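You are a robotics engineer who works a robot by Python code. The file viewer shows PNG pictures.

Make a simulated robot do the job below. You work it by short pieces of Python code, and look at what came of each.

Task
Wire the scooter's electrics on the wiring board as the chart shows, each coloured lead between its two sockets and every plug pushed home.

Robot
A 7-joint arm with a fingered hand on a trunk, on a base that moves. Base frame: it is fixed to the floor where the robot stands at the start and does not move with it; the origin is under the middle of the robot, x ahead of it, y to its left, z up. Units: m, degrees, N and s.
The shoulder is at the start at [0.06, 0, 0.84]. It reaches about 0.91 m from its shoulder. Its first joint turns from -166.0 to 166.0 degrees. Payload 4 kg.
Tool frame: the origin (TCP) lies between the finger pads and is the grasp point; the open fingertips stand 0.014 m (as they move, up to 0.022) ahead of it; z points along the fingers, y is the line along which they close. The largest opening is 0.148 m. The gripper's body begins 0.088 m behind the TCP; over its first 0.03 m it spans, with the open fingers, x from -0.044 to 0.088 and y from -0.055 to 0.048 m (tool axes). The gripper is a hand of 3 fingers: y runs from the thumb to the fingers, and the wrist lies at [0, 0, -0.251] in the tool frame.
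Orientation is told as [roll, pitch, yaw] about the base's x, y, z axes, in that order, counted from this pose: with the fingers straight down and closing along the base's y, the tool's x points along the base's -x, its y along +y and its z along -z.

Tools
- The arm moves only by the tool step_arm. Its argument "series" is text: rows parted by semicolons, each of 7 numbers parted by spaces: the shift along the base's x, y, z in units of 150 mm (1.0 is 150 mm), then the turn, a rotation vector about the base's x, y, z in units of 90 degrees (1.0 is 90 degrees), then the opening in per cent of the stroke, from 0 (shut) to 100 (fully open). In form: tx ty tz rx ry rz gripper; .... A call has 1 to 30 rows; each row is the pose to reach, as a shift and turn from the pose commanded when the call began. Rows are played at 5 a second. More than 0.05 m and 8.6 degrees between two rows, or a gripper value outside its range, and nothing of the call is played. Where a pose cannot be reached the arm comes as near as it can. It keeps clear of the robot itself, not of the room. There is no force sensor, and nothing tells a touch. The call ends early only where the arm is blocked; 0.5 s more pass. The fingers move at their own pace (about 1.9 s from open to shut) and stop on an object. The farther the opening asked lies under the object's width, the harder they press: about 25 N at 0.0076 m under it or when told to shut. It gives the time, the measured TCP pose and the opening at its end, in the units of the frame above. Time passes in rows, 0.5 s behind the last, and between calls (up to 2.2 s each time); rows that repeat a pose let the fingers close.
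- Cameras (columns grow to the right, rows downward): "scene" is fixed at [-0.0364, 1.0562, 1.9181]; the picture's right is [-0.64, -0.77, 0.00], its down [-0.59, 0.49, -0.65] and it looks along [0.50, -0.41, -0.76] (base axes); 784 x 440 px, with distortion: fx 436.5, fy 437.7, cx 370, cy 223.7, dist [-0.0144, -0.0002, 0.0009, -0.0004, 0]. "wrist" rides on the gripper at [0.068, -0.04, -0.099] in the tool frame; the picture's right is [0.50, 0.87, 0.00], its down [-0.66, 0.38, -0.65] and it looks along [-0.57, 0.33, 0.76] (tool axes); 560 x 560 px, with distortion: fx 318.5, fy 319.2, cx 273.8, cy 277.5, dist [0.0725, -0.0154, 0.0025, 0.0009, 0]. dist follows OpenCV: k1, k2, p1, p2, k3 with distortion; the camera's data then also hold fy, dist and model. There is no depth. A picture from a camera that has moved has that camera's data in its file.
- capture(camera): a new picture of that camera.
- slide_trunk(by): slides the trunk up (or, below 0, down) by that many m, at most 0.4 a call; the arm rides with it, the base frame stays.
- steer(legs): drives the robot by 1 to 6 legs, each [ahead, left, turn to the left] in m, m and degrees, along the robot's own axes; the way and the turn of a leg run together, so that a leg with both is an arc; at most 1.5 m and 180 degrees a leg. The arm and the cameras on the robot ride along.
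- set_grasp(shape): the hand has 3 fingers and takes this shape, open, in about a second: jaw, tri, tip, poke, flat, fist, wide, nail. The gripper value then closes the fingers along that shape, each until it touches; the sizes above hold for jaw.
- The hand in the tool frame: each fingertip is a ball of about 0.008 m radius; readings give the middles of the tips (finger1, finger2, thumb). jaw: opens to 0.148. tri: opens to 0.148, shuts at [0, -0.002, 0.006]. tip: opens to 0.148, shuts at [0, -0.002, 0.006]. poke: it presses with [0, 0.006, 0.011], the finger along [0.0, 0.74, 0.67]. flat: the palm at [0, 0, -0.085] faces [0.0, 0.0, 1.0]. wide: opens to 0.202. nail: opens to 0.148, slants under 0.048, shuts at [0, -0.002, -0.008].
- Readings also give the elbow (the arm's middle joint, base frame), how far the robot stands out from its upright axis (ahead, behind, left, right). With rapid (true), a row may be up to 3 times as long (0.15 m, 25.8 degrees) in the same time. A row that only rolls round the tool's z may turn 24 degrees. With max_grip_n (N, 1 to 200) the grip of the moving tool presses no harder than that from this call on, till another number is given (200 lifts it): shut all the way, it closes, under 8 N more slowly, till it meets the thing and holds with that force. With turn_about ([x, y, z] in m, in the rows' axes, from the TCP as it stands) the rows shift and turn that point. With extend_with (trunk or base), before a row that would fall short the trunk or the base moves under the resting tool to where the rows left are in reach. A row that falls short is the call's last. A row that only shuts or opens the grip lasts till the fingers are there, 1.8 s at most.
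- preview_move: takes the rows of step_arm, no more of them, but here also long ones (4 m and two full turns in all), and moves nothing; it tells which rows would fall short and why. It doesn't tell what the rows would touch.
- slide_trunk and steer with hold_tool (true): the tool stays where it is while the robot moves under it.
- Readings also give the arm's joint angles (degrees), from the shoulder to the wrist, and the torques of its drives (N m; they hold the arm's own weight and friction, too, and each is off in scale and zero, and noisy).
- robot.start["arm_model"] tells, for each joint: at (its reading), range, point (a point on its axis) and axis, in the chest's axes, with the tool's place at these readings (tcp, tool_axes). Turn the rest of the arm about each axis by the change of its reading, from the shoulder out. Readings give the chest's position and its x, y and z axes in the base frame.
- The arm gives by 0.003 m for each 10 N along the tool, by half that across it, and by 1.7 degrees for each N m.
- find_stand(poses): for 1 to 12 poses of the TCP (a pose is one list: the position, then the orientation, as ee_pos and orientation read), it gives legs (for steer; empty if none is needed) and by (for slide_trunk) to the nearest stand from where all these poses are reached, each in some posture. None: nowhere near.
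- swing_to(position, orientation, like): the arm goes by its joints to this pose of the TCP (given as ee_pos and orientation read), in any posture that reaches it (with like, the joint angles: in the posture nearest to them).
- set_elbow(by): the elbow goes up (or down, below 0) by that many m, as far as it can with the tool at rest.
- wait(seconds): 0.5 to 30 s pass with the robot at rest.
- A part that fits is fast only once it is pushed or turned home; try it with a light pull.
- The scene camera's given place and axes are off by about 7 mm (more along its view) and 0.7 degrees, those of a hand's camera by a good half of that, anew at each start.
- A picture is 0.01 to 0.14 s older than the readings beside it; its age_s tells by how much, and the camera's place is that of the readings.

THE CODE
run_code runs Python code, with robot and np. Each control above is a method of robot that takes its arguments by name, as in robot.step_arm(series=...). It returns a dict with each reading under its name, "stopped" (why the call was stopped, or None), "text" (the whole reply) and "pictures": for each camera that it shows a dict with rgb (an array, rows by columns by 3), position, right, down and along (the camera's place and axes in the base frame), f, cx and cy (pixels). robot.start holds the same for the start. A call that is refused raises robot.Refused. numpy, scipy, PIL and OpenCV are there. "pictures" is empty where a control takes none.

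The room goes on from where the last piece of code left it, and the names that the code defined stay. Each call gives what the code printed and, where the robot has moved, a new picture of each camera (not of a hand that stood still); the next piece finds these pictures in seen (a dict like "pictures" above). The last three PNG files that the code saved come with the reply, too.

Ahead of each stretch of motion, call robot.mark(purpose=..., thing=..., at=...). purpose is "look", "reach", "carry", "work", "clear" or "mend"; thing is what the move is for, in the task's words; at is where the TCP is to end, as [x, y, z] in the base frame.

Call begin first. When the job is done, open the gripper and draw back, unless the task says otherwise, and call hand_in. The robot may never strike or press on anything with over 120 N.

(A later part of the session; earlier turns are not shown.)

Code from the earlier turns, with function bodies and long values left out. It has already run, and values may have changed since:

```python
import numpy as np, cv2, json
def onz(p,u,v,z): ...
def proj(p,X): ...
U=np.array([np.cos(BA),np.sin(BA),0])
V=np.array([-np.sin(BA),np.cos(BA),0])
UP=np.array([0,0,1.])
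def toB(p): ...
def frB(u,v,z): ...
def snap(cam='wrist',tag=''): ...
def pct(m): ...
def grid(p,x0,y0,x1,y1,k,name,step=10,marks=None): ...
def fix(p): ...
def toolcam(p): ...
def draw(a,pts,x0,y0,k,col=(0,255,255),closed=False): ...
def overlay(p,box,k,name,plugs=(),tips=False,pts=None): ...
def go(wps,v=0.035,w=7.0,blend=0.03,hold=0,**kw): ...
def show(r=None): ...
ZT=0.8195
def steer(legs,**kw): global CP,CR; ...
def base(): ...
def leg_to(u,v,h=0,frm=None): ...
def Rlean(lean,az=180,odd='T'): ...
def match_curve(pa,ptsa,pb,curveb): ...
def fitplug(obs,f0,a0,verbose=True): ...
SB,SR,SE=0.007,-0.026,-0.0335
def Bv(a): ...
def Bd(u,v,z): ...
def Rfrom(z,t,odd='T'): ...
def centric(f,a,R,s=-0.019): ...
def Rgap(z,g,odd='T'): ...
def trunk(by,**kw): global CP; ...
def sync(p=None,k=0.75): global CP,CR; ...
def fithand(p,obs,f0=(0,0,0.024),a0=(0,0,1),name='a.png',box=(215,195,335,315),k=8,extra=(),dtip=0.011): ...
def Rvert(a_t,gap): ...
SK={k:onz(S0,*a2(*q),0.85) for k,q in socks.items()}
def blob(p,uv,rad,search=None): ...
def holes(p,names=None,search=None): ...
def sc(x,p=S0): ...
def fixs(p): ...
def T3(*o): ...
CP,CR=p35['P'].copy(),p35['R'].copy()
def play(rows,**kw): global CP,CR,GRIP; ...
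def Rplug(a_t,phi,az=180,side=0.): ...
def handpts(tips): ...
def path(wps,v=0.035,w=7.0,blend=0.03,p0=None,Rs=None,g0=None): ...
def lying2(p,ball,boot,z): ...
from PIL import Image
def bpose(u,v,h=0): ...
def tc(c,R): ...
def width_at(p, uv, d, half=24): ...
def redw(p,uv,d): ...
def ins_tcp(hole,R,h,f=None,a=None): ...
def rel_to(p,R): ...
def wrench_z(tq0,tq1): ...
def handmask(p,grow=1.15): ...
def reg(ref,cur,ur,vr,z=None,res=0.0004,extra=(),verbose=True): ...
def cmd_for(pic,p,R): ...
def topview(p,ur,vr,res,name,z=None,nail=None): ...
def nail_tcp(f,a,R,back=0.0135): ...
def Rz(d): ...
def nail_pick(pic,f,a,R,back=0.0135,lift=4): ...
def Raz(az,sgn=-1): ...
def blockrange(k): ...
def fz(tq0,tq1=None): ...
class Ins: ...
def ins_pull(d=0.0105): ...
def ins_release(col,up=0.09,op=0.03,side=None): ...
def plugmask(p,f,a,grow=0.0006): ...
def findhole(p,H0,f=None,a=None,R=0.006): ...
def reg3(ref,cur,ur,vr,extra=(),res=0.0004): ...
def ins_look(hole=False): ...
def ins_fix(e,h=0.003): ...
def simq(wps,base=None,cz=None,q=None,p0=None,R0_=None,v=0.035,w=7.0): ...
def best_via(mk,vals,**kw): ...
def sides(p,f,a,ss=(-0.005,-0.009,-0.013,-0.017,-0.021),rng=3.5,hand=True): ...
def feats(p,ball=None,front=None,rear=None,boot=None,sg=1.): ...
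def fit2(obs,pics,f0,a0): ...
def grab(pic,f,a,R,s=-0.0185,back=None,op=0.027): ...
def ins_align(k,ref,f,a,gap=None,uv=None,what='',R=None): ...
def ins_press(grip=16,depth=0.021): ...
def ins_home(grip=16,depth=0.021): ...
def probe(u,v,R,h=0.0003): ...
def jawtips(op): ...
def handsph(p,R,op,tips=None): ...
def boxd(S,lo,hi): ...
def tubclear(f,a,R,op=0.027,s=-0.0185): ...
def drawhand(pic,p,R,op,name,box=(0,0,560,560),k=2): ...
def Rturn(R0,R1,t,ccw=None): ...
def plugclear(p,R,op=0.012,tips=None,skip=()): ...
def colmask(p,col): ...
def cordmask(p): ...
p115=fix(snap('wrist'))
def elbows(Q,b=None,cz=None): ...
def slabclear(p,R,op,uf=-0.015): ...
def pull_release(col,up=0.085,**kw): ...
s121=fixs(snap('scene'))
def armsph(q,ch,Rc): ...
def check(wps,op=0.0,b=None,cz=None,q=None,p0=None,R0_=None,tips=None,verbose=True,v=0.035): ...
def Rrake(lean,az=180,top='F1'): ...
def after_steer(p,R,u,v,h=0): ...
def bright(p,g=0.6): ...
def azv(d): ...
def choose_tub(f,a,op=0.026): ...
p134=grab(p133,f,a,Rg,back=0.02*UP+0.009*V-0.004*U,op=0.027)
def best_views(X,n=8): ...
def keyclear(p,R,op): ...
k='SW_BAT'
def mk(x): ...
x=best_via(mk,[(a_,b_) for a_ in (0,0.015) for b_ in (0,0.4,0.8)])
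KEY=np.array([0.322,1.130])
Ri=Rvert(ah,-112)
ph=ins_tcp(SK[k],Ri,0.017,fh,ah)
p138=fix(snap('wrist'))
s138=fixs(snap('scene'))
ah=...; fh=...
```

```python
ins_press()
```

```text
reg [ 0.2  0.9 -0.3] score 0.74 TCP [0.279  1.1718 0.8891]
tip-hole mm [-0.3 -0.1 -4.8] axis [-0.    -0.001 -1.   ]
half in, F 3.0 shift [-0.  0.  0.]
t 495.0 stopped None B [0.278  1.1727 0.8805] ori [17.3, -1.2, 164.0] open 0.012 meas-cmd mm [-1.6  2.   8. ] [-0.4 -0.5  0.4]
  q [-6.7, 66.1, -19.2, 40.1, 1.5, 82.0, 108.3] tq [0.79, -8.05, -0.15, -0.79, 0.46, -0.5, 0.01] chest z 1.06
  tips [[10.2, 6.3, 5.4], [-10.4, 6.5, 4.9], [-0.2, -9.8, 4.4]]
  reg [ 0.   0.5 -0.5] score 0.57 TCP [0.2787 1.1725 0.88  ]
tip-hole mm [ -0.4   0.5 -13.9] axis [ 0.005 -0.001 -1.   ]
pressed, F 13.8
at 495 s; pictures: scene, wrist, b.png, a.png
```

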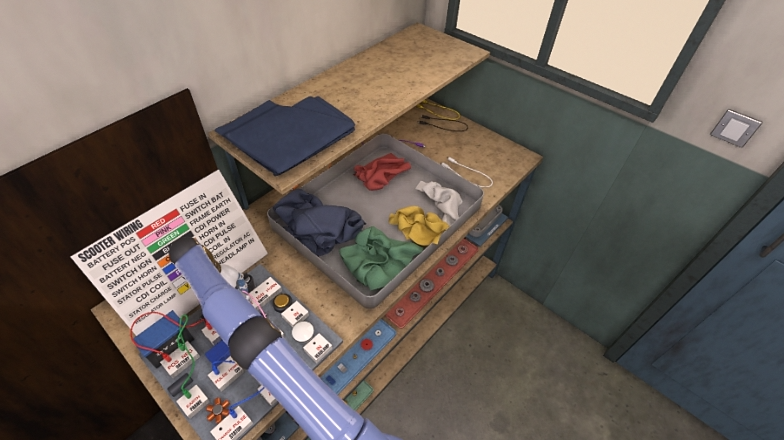

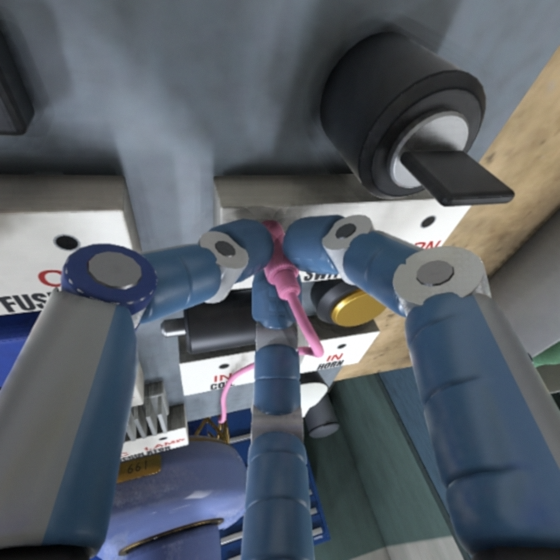

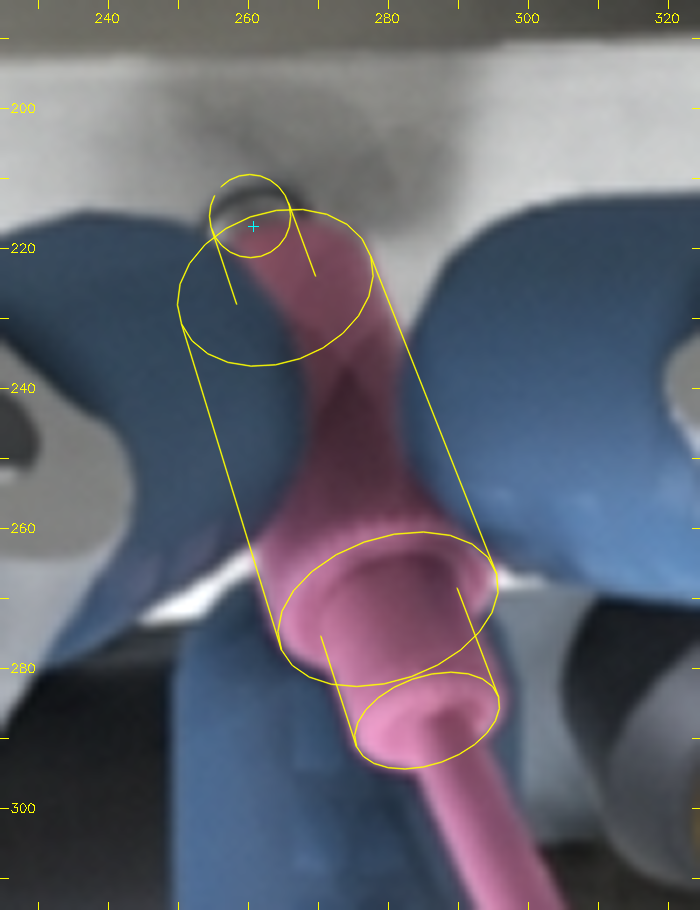

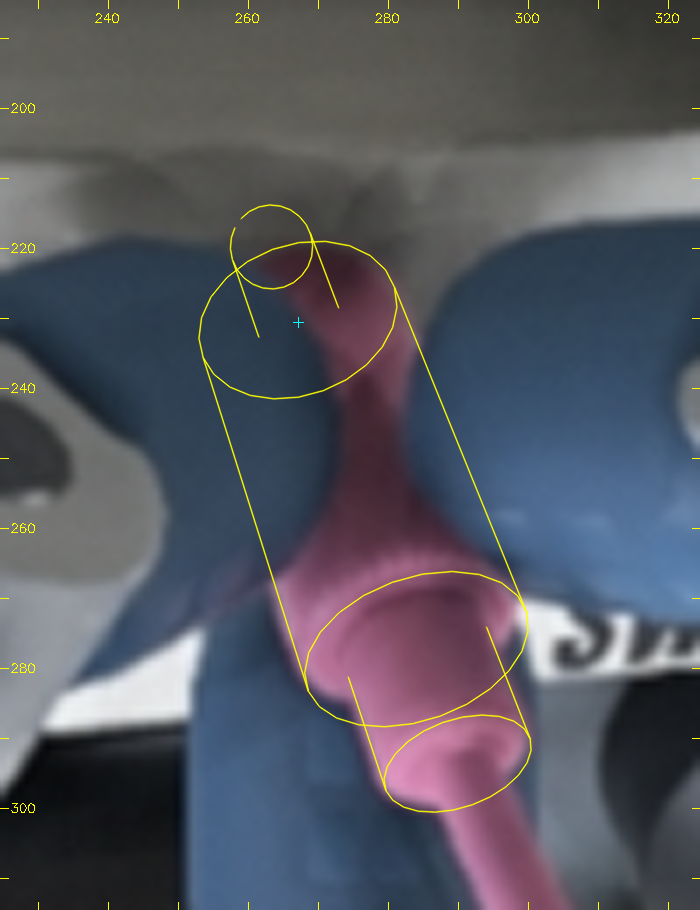

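```python
p139=pull_release('pink',up=0.07)
s139=fixs(snap('scene'));grid(s139,200,260,380,420,5,'b.png')
```

```text
t 496.0 stopped None B [0.2781 1.1711 0.8826] ori [17.2, -1.5, 163.9] open 0.0117 meas-cmd mm [-0.9  1.2 -0.4] [-0.2 -0.2  0.3]
  q [-6.6, 65.7, -19.1, 40.3, 1.6, 82.4, 108.1] tq [1.6, -16.03, -3.46, -7.04, -0.63, 0.3, -0.03] chest z 1.0598
  tips [[10.2, 6.3, 5.4], [-9.3, 5.1, 4.6], [-0.2, -10.5, 5.1]]
  reg [-0.6  1.7 -0.7] score 0.54 TCP [0.2788 1.1721 0.8821]
tip-hole mm [ -0.5   0.3 -11.7] axis [ 0.001  0.003 -1.   ]
pull, F -1.6
rise mm 2.1
t 498.1 stopped None B [0.2874 1.189  0.9472] ori [17.3, -1.5, 163.9] open 0.0296 meas-cmd mm [-1.4  0.9 -1.5] [-0.3 -0.2  0.4]
  q [-4.7, 70.9, -18.9, 17.3, 1.9, 99.8, 108.3] tq [0.46, -14.92, -1.5, -6.76, -0.16, 0.25, 0.02] chest z 1.0601
  tips [[20.3, 10.5, 5.7], [-19.2, 11.1, 5.5], [-0.4, -22.8, 6.0]]
at 498 s; pictures: scene, wrist, c.png, a.png, b.png
```

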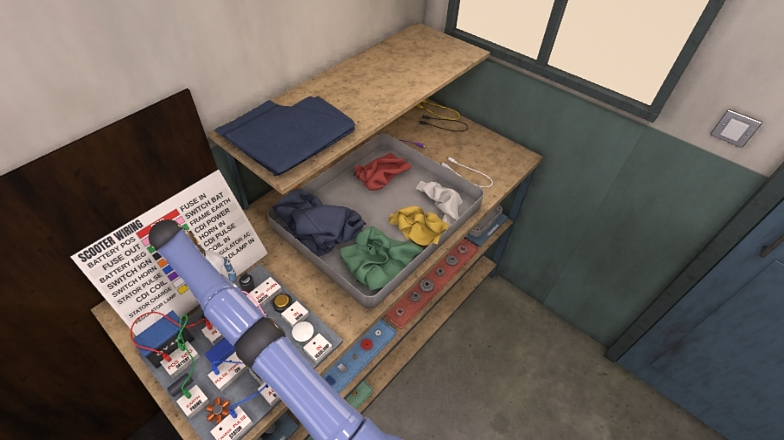

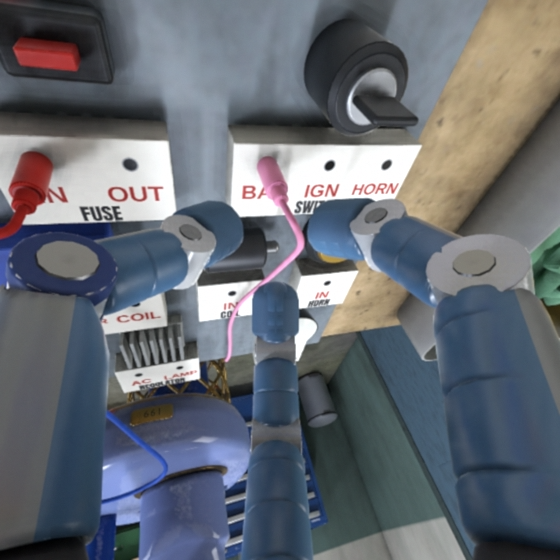

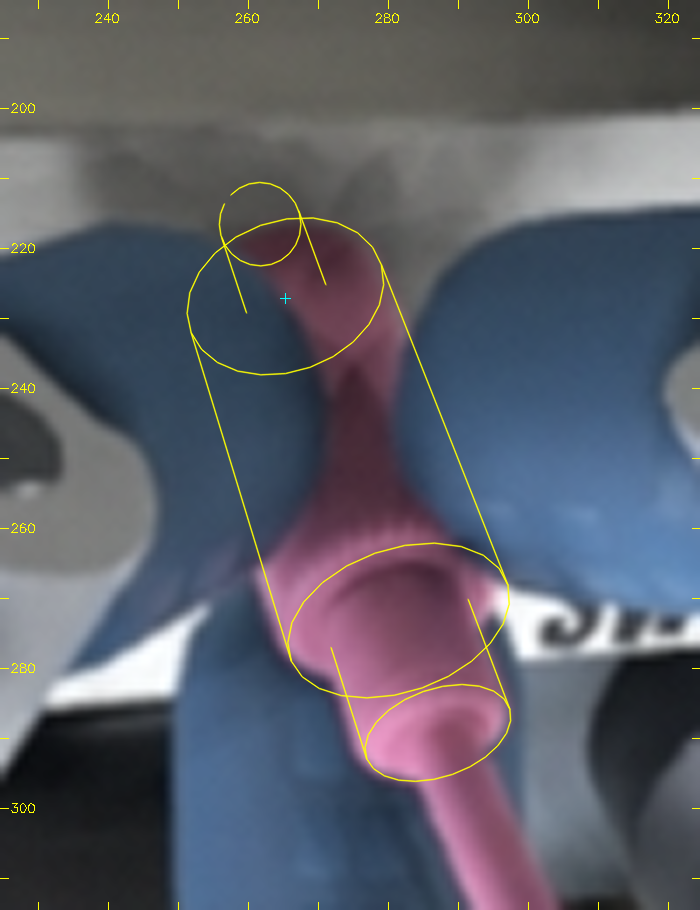

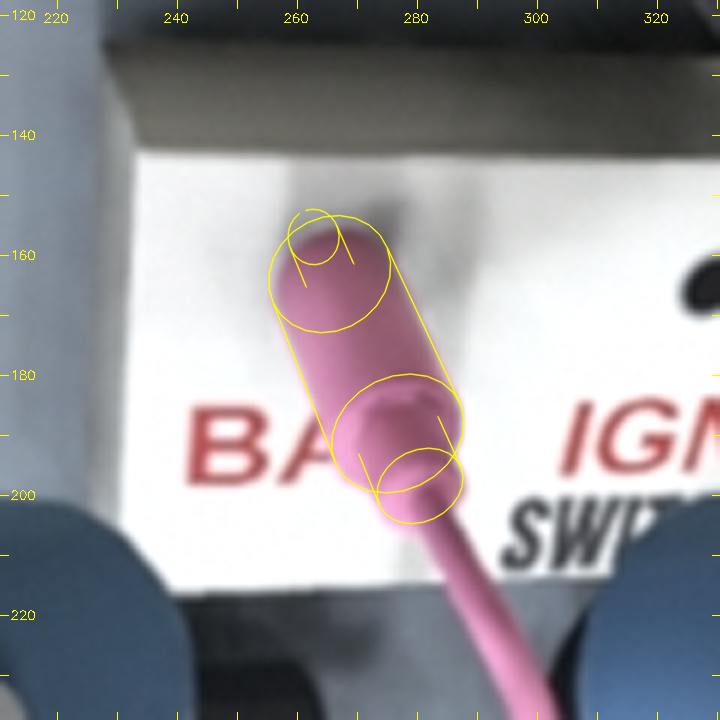

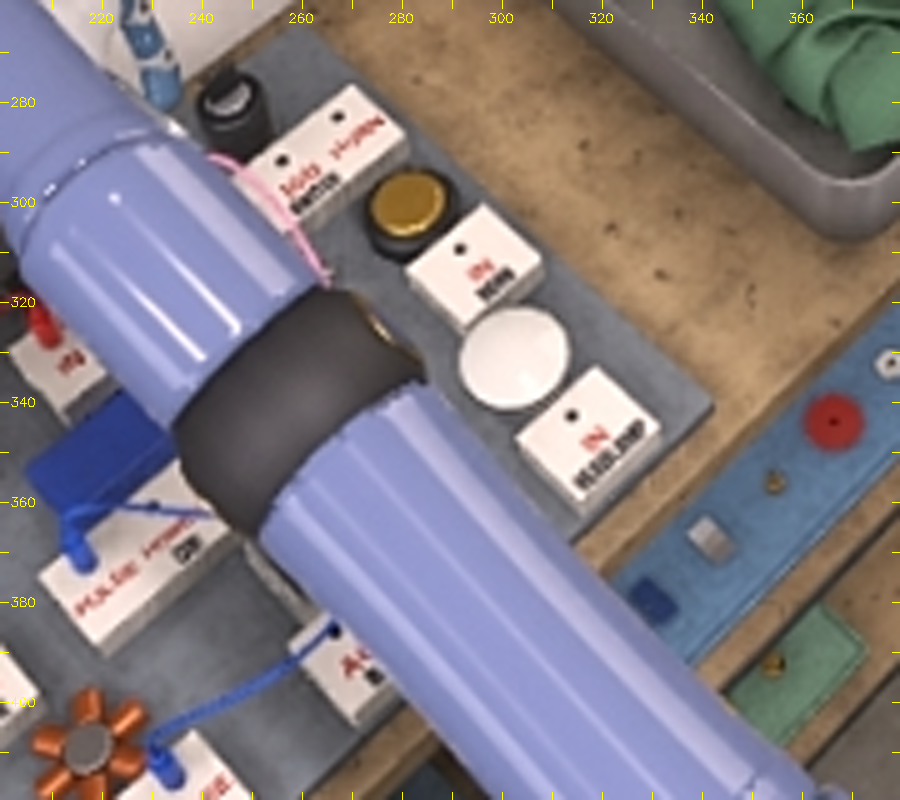

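```python
print('edge crossing',toB(onz(p139,228,359,0.829)))
zg=Bd(0.36,0,-0.933);Rg=Rgap(zg,U);cg=frB(-0.035,1.175,0.775);pl=frB(-0.068,1.175,0.865)
robot.mark(purpose='reach',thing='second plug of the pink lead',at=list(map(float,tc(cg,Rg))))
steer([leg_to(-0.495,1.23,0)]);print(base())
def mk(x): return [(frB(0.10,1.17+x[0],0.965),Rturn(CR,Rg,(x[1]*0.5,0.35)),None),(frB(-0.02,1.17+x[0],0.945),Rturn(CR,Rg,(x[1],0.85)),None),(pl,Rg,None)]
x=best_via(mk,[(a_,b_) for a_ in (-0.02,0) for b_ in (0.4,0.7,1.0)]);Q,e,m=check(mk(x),0.03)
if e<0.004:
    go(mk(x),v=0.03,blend=0.03,hold=2);show()
    p140=fix(snap('wrist'));s140=fixs(snap('scene'));grid(s140,270,330,360,420,9,'b.png')
```

```text
edge crossing [-0.0179  1.1738  0.829 ]
[-0.4923  1.229   0.    ]
504 ((-0.02, 0.4), array([ 26.,  14.,  16., 142.,   4.,   3., -15.]), np.float64(0.0))
505 ((-0.02, 0.7), array([ 25.,  14.,  15., 142.,   7.,   4., -18.]), np.float64(0.0))
507 ((0, 0.4), array([ 26.,  14.,  16., 142.,   3.,   3., -15.]), np.float64(0.0))
rows 20 ik err 0.0001 q end [ 26.  14.  16. 142.   4.   3. -15.] travel 504 max|q| [ 26.  71.  19. 142.  11. 100. 108.] min q4 18.0 
  clear mm {'bench': (55, 19, 0)}
t 504.0 stopped None B [-0.0682  1.1769  0.8641] ori [21.2, 0.3, -83.4] open 0.0296 meas-cmd mm [-0.4  1.9 -0.9] [ 0.3 -0.1  0.2]
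  q [25.3, 14.2, 16.4, 142.6, 2.0, 2.8, -12.5] tq [0.45, -6.05, 0.89, -3.7, 0.04, -0.6, -0.03] chest z 1.0597
  tips [[20.3, 10.5, 5.7], [-19.5, 11.2, 5.9], [-0.4, -22.8, 6.0]]
at 504 s; pictures: scene, wrist, b.png
```

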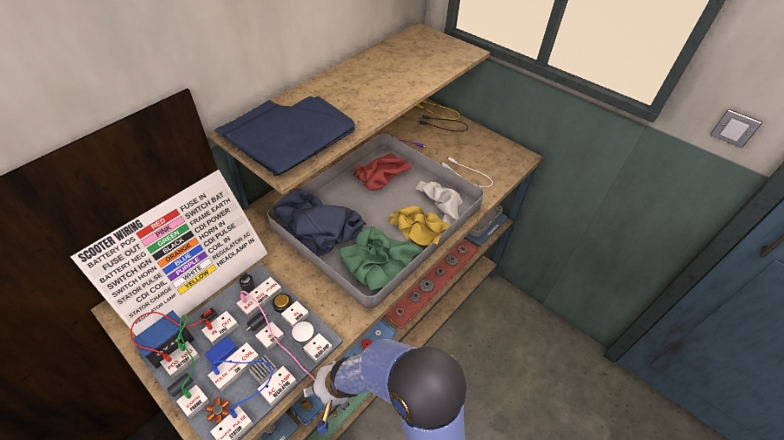

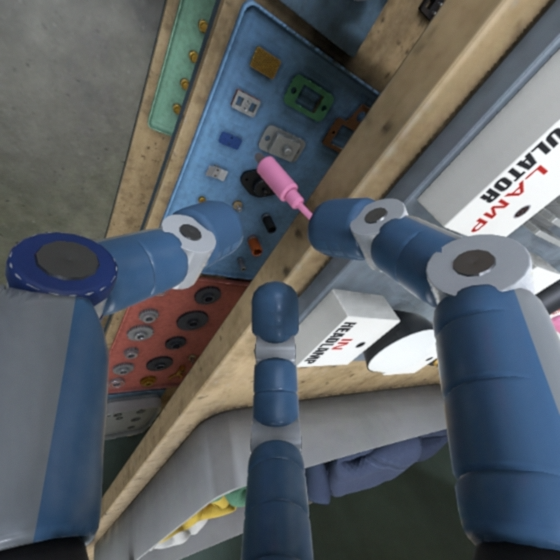

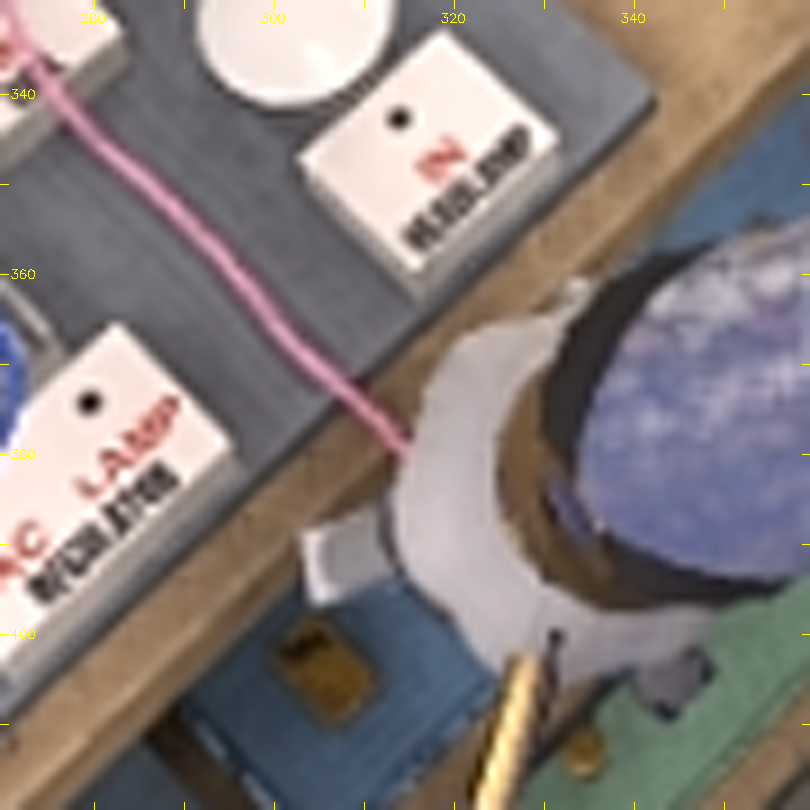

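```python
grid(p140,235,135,335,235,8,'a.png')
```

```text
at 504 s; pictures: a.png
```

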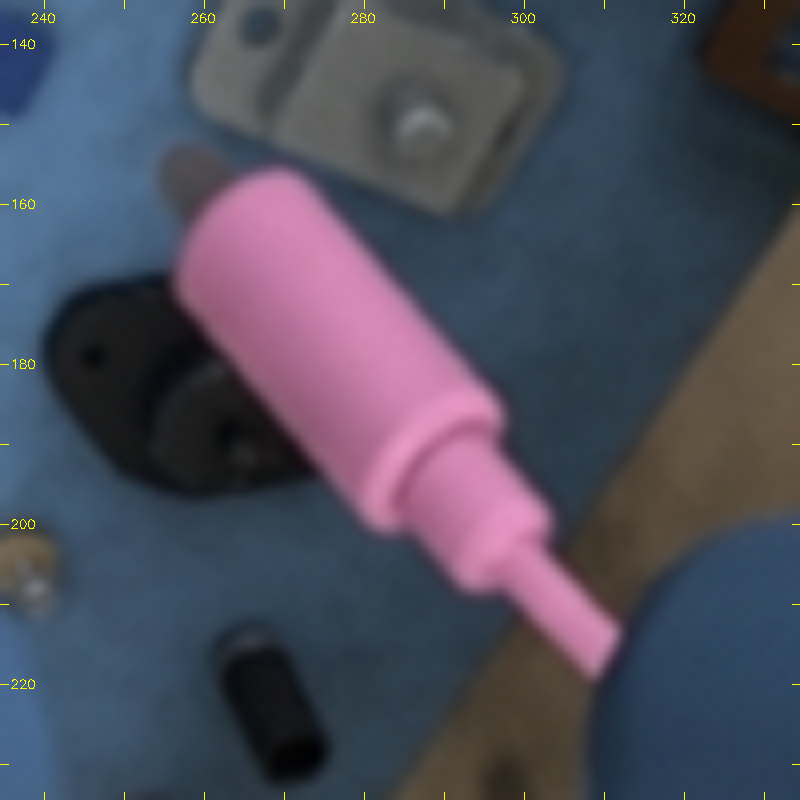

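```python
obs=feats(p140,ball=(258.3,156.5),front=(265,164.3),rear=(288.5,192),boot=(297.3,202.3),sg=0.7)
f,a=fit2(obs,[p140],frB(-0.045,1.175,0.76),Bd(-0.4,0,-0.9))
overlay(p140,(235,135,335,235),8,'a.png',plugs=[(f,a)])
# slab edges in this picture
im=grid(p140,230,60,460,300,4,None,step=20)
for uu,zz,col in ((-0.015,ZT,(255,255,0)),(-0.015,ZT-0.035,(0,255,255))):
    draw(im,proj(p140,[frB(uu,v_,zz) for v_ in np.linspace(1.05,1.3,30)]),230,60,4,col=col)
Image.fromarray(im).save('b.png')
for l in (0,5,10,15,20,25,30):
    R=Rgap(Bd(np.sin(np.radians(l)),0,-np.cos(np.radians(l))),U);print(l,slabclear(tc(f-0.0185*a,R),R,0.026),round(np.degrees(np.arccos(a@R[:,2]))))
```

```text
widths [22.2 22.4 22.8 23.3 23.7]
res [ 0.2  0.2 -0.5 -0.5  0.9  1.  -0.6 -0.8  0.2 -0.2  0.3  0.1 -0.   0.  -0.4  0.1] sd mm [1.2 0.6 1.9] deg [1.4 0.8]
front [-0.0452  1.1803  0.7816] axis [-0.2362 -0.0189 -0.9715] grasp pt [-0.0407  1.1807  0.8001]
0 -2.5 14
5 0.0 19
10 2.1 24
15 4.2 29
20 6.2 34
25 7.3 39
30 7.7 44
at 504 s; pictures: a.png, b.png
```

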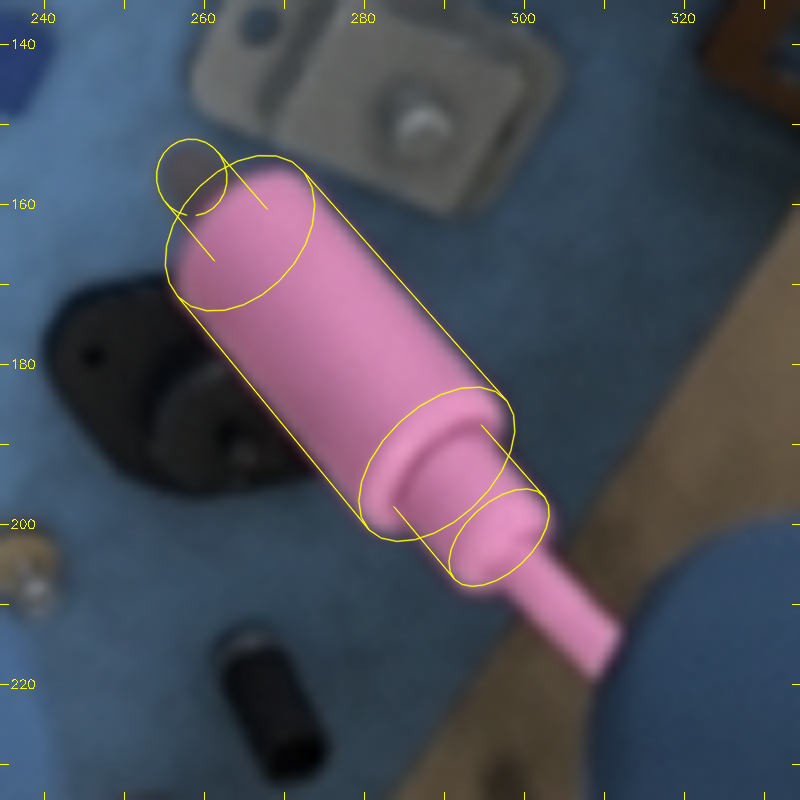

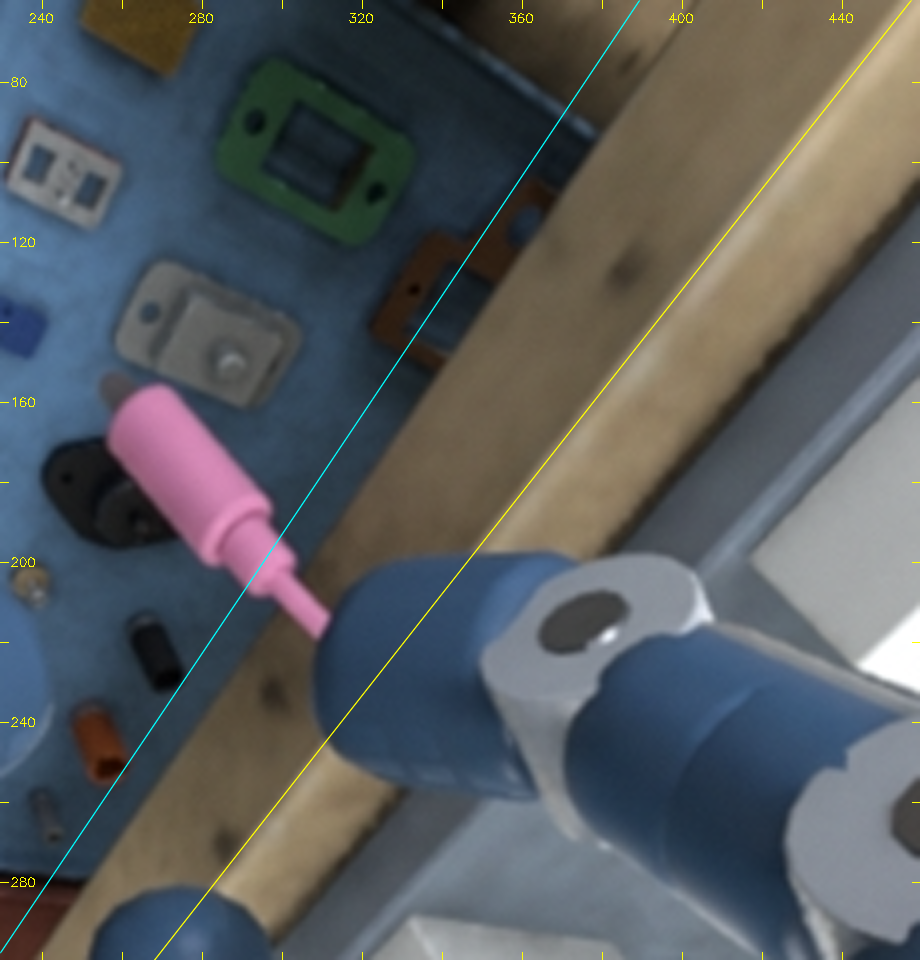

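```python
zg=Bd(np.sin(np.radians(20)),0,-np.cos(np.radians(20)));Rg=Rgap(zg,U);cg=tc(f-0.0185*a,Rg)
pc,Rc=cmd_for(p140,cg-0.03*zg-0.002*U,Rg);check([(pc,Rc,None),(cg,Rc,None)],0.027)
go([(pc,Rc,None)],v=0.016,hold=2);show()
p141=fix(snap('wrist'));overlay(p141,(220,160,330,270),8,'a.png',plugs=[(f,a)])
```

```text
rows 3 ik err 0.0001 q end [ 15.  27.   7. 137.   1.  -4. -10.] travel 49 max|q| [ 25.  27.  16. 143.   2.   4.  12.] min q4 137.0 
  clear mm {'bench': (13, 2, 0)}
t 505.5 stopped None B [-0.0549  1.1811  0.833 ] ori [20.1, 0.0, -83.5] open 0.0296 meas-cmd mm [-0.2  2.9 -2.2] [ 0.3 -0.2  0.3]
  q [17.0, 21.0, 9.2, 139.7, 1.8, -0.3, -11.3] tq [0.27, -7.65, 0.47, -3.34, 0.06, -0.46, -0.01] chest z 1.0597
  tips [[20.3, 10.5, 5.7], [-19.5, 11.2, 5.9], [-0.4, -22.8, 6.0]]
at 506 s; pictures: scene, wrist, a.png
```

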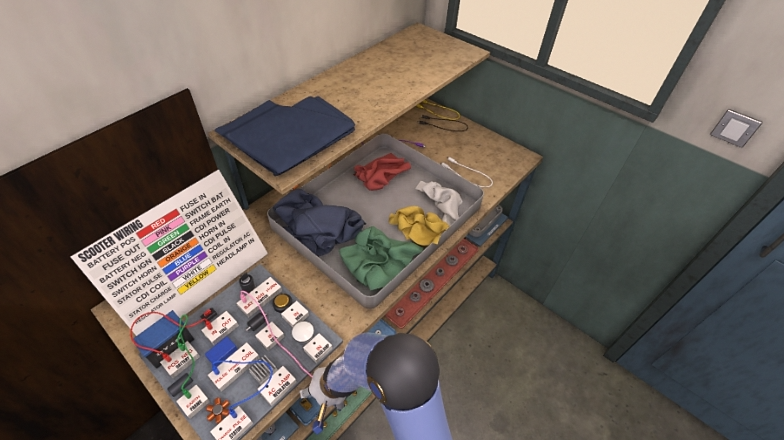

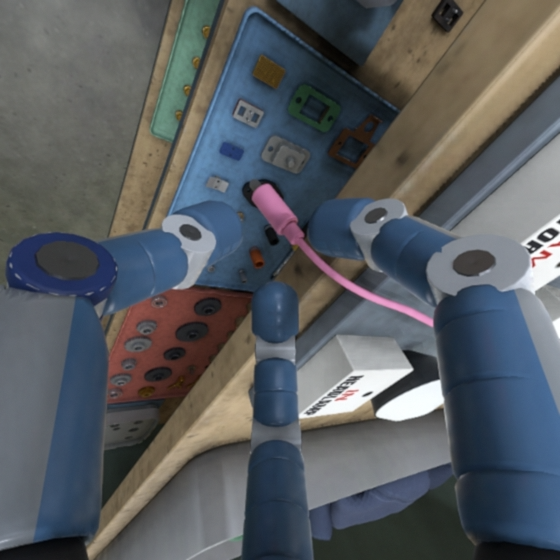

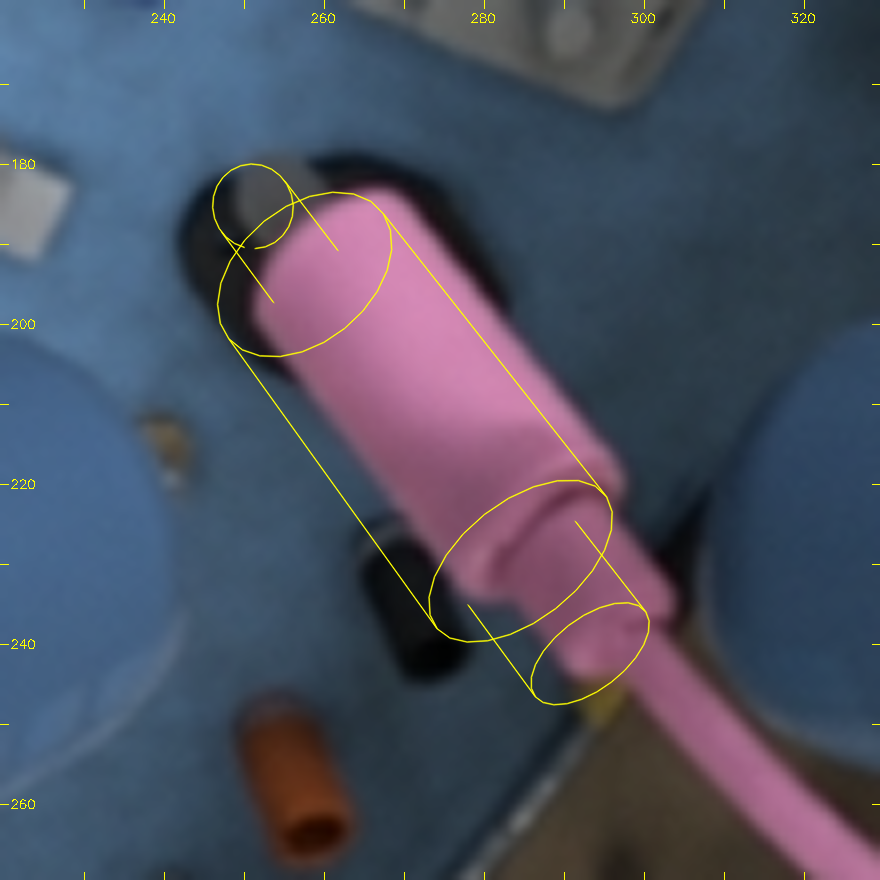

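```python
obs=feats(p141,ball=(254,184),front=(261,192.5),rear=(287.5,225.3),boot=(297,238.3),sg=0.7)+feats(p140,ball=(258.3,156.5),front=(265,164.3),rear=(288.5,192),boot=(297.3,202.3),sg=2)
f,a=fit2(obs,[p141],f,a);cl=slabclear(tc(f-0.018*a,Rg),Rg,0.026);print(cl,np.degrees(np.arccos(a@Rg[:,2])))
if cl>1.5:
    p142=grab(p141,f,a,Rg,s=-0.018,op=0.026)
    p143=fix(snap('wrist'));grid(p143,215,195,335,315,7,'a.png')
```

```text
widths [24.  24.3 24.3 24.9 25.1]
res [-0.  -0.4 -0.3 -0.2  0.4  1.9 -0.9 -1.3  1.1 -0.   0.6 -0.3  1.4 -0.1  0.9 -0.9 -0.1  0.4 -0.2  0.3  0.2  0.1 -0.3 -0.2 -0.2 -0.1] sd mm [0.8 0.5 1.2] deg [1.2 0.7]
front [-0.04    1.1783  0.7747] axis [-0.2806 -0.0076 -0.9598] grasp pt [-0.0347  1.1784  0.7929]
-0.1 36.30024243471709
at 506 s; pictures: none, as the robot has not moved
```

```python
zg=Bd(np.sin(np.radians(17)),0,-np.cos(np.radians(17)));Rg=Rgap(zg,U);f2=f-0.0048*U+0.0005*UP
print(slabclear(tc(f2-0.018*a,Rg),Rg,0.026))
p142=grab(p141,f2,a,Rg,s=-0.018,op=0.026)
p143=fix(snap('wrist'));grid(p143,215,195,335,315,7,'a.png')
```

```text
3.2
centre error (tool mm) [-0.6  1.3 -0.3]
t 508.4 stopped None B [-0.0426  1.1793  0.7972] ori [17.1, 0.0, -83.6] open 0.0078 meas-cmd mm [-0.8  4.  -2.4] [ 0.2 -0.3  0.4]
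  q [13.3, 28.7, 5.7, 134.9, 2.1, -0.4, -11.0] tq [0.32, -8.68, 0.39, -3.18, 0.03, -0.44, 0.01] chest z 1.0597
  tips [[9.8, 4.6, 4.5], [-8.9, 5.7, 4.7], [0.4, -10.3, 6.6]]
at 509 s; pictures: scene, wrist, b.png, a.png
```

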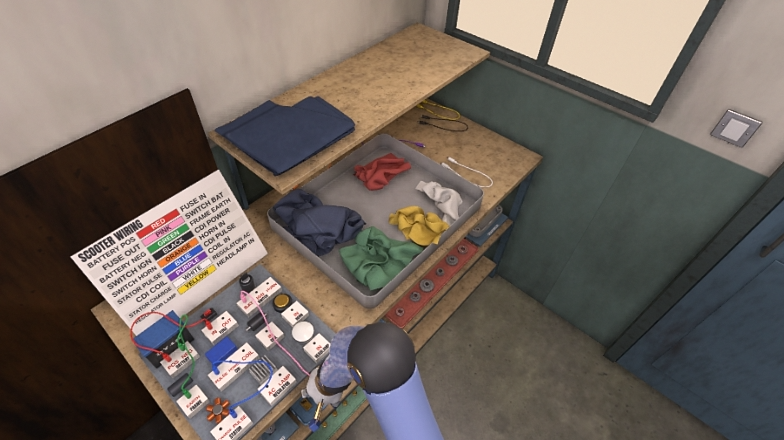

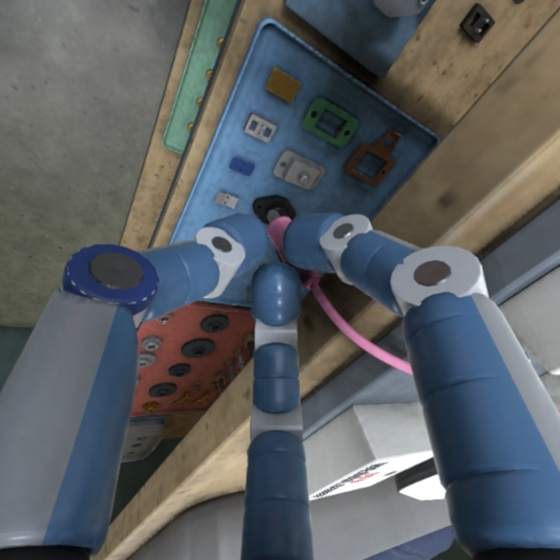

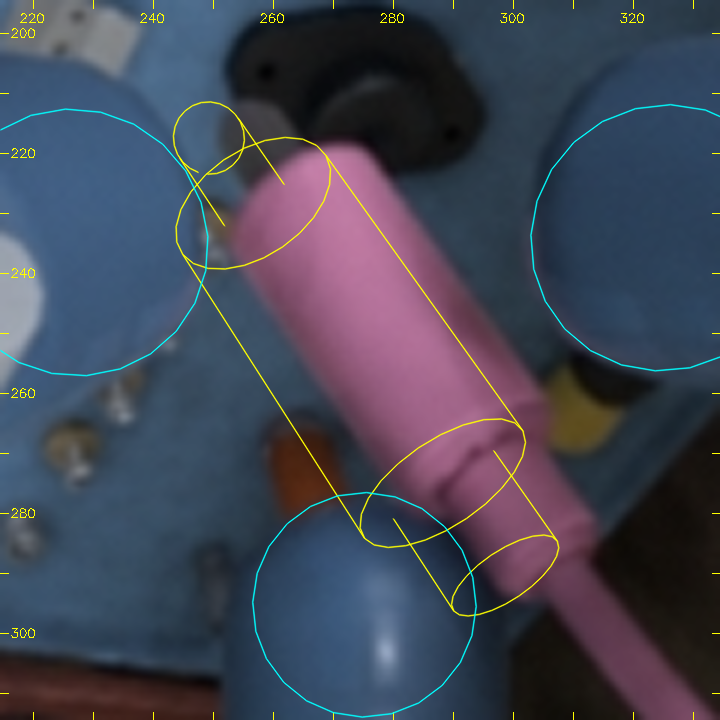

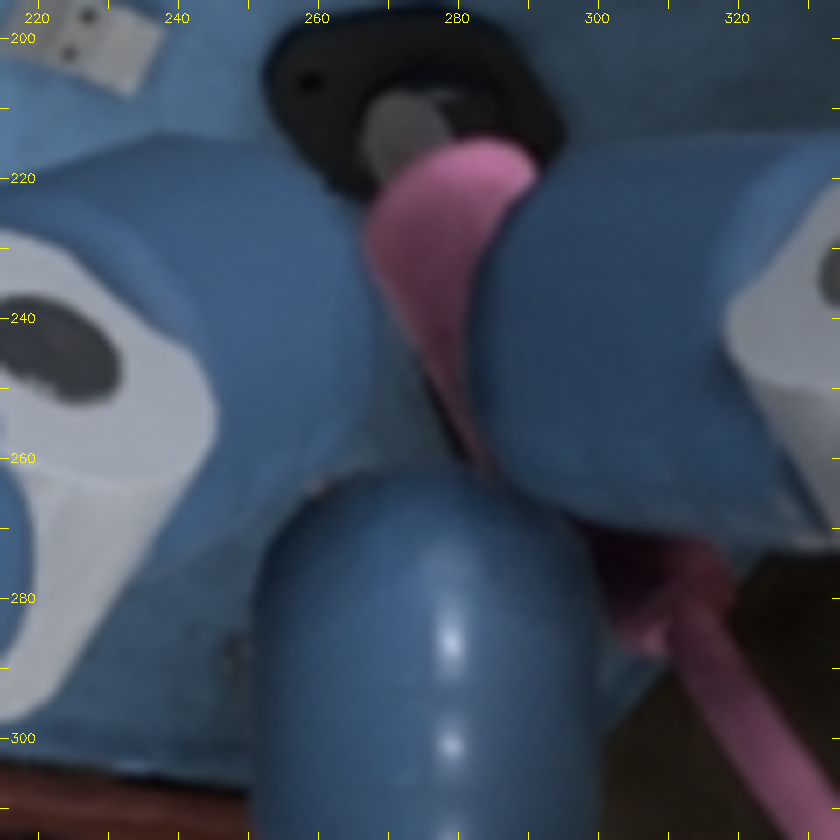

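```python
robot.mark(purpose='mend',thing='second plug of the pink lead',at=list(map(float,tc(f-0.018*a,Rg))))
play([(CP,CR,pct(0.026))]*4);show()
p144=fix(snap('wrist'));overlay(p144,(225,195,345,315),7,'a.png',plugs=[(f,a)],tips=True)
```

```text
t 510.0 stopped None B [-0.0426  1.1793  0.7972] ori [17.1, 0.0, -83.6] open 0.0258 meas-cmd mm [-0.8  4.  -2.4] [ 0.2 -0.3  0.4]
  q [13.3, 28.7, 5.7, 134.9, 2.1, -0.4, -11.0] tq [0.21, -8.69, 0.62, -3.1, 0.04, -0.42, 0.0] chest z 1.0597
  tips [[18.2, 11.3, 6.1], [-18.4, 10.1, 5.8], [-0.3, -21.0, 6.1]]
at 510 s; pictures: scene, wrist, a.png
```

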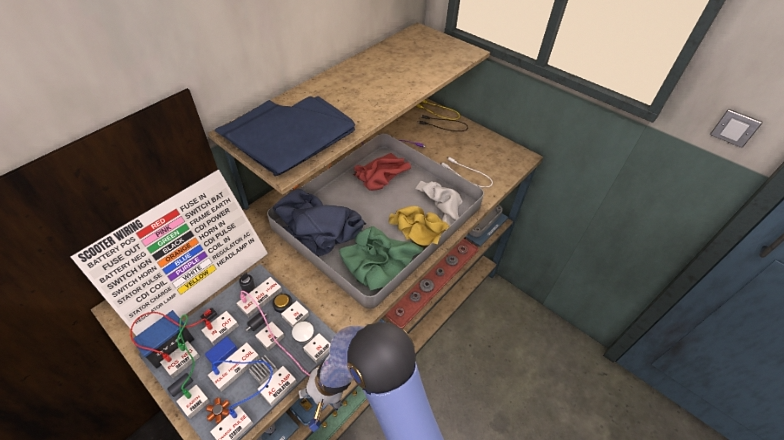

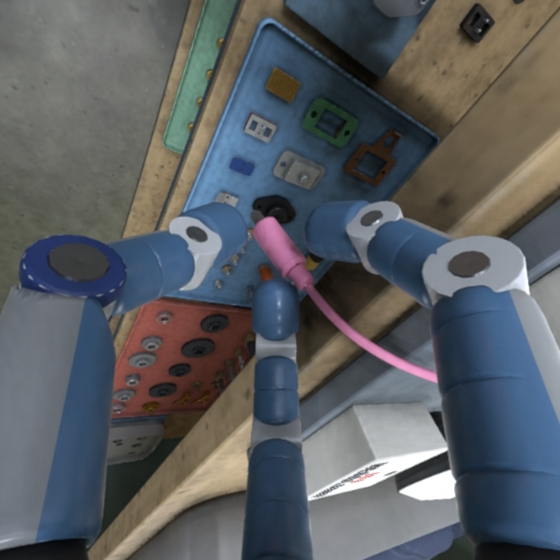

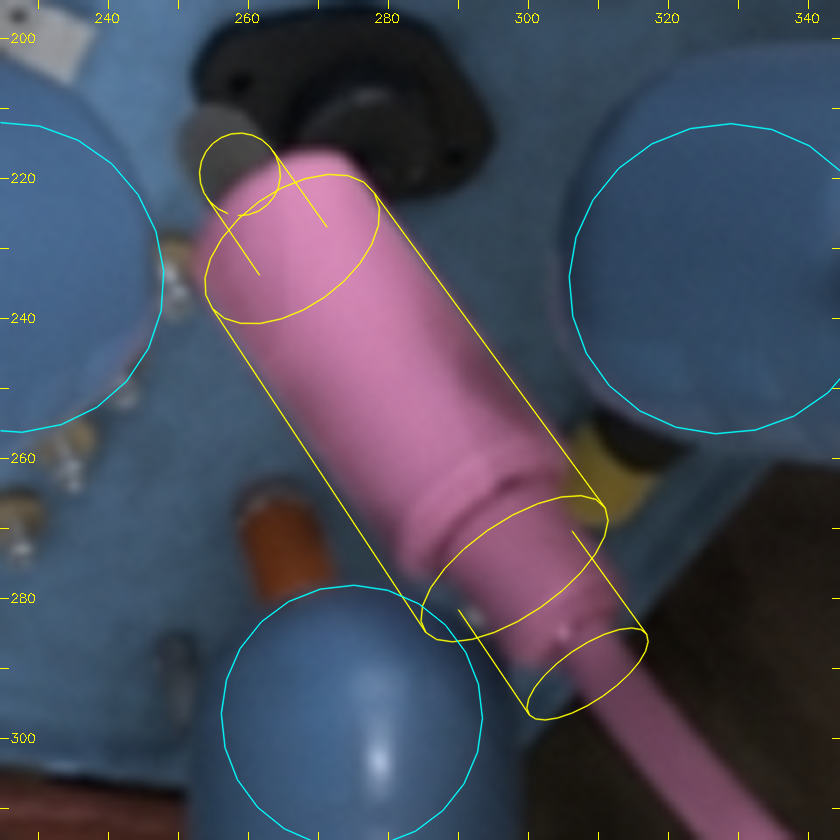

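```python
obs=feats(p144,ball=(255.5,215),front=(263.3,225.3),rear=(293.3,268),boot=(305.3,284),sg=0.7)
f,a=fit2(obs,[p144],f,a);overlay(p144,(225,195,345,315),7,'a.png',plugs=[(f,a)],tips=True)
print('grasp pt in tool',(p144['R'].T@(f-0.018*a-p144['P'])*1e3).round(1),'axis',(p144['R'].T@a).round(2),slabclear(tc(f-0.018*a,Rg),Rg,0.021))
obs2=obs+feats(p141,ball=(254,184),front=(261,192.5),rear=(287.5,225.3),boot=(297,238.3),sg=3)+feats(p140,ball=(258.3,156.5),front=(265,164.3),rear=(288.5,192),boot=(297.3,202.3),sg=3)
f_,a_=fitplug(obs2,f,a);print(toB(f_-0.018*a_),Bv(a_))
```

```text
widths [28.8 29.4 30.2 31.1 36.4]
res [ 0.1 -0.1 -0.4 -0.1  1.3  1.2 -1.  -1.   0.5 -0.  -0.1  0.1] sd mm [0.9 0.7 1.2] deg [1.5 0.6]
front [-0.042   1.1795  0.7736] axis [-0.2426 -0.0484 -0.9689] grasp pt [-0.0374  1.1804  0.792 ]
grasp pt in tool [1.4 2.8 7.9] axis [-0.05 -0.52  0.85] 2.2
res [ 0.2 -0.2  0.1  0.5  1.9  1.9 -1.1 -1.4 -1.1 -0.8 -0.9 -0.6 -0.9 -0.3 -1.3 -1.1 -0.4 -0.3 -0.4 -0.3 -0.1  0.  -0.6 -0.5] sd mm [1.6 1.2 2.2] deg [3.2 1. ]
[-0.0296  1.1733  0.7818] [-0.3771  0.0476 -0.9249]
at 510 s; pictures: a.png
```

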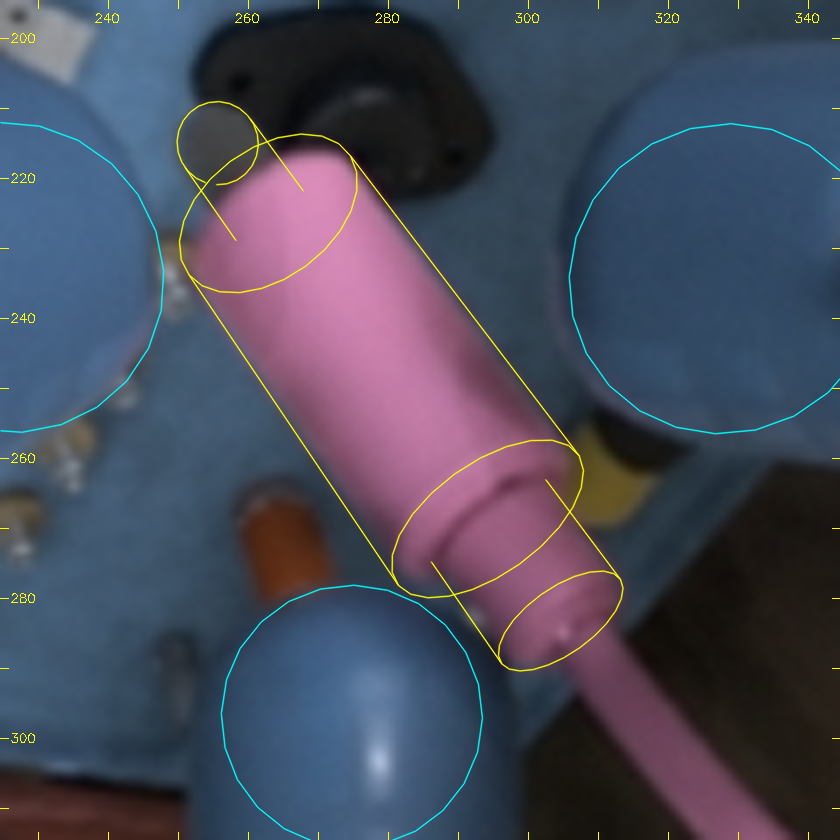

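```python
obs3=feats(p142,ball=(257.3,216.5),front=(265,227.3),rear=(296,270),boot=(307.5,288),sg=0.8)+feats(p141,ball=(254,184),front=(261,192.5),rear=(287.5,225.3),boot=(297,238.3),sg=0.8)+feats(p140,ball=(258.3,156.5),front=(265,164.3),rear=(288.5,192),boot=(297.3,202.3),sg=0.8)
f3,a3=fitplug(obs3,f,a);print(toB(f3-0.018*a3),Bv(a3),'tool',(p144['R'].T@(f3-0.018*a3-p144['P'])*1e3).round(1))
ims=[overlay(p,(c[0]-55,c[1]-55,c[0]+55,c[1]+55),5,None,plugs=[(f3,a3)]) for p in (p140,p141,p142) for c in [proj(p,f3-0.013*a3)[0].astype(int)]]
Image.fromarray(np.hstack(ims)).save('a.png')
Image.fromarray(np.hstack([grid(bright(p),235,195,325,305,7,None) for p in (p134,p144)])).save('b.png')
```

```text
res [ 0.7  0.8  0.6  0.8  1.4  2.9 -0.5 -2.2 -1.5 -1.5 -1.2 -0.9 -0.7  0.9 -2.2 -2.1  0.7  0.1  0.2 -0.2  1.9  1.5  0.3 -0.4] sd mm [0.7 0.5 0.9] deg [1.2 0.5]
[-0.0295  1.1739  0.7839] [-0.3684  0.0451 -0.9286] tool [-5.   8.5 17.1]
at 510 s; pictures: a.png, b.png
```

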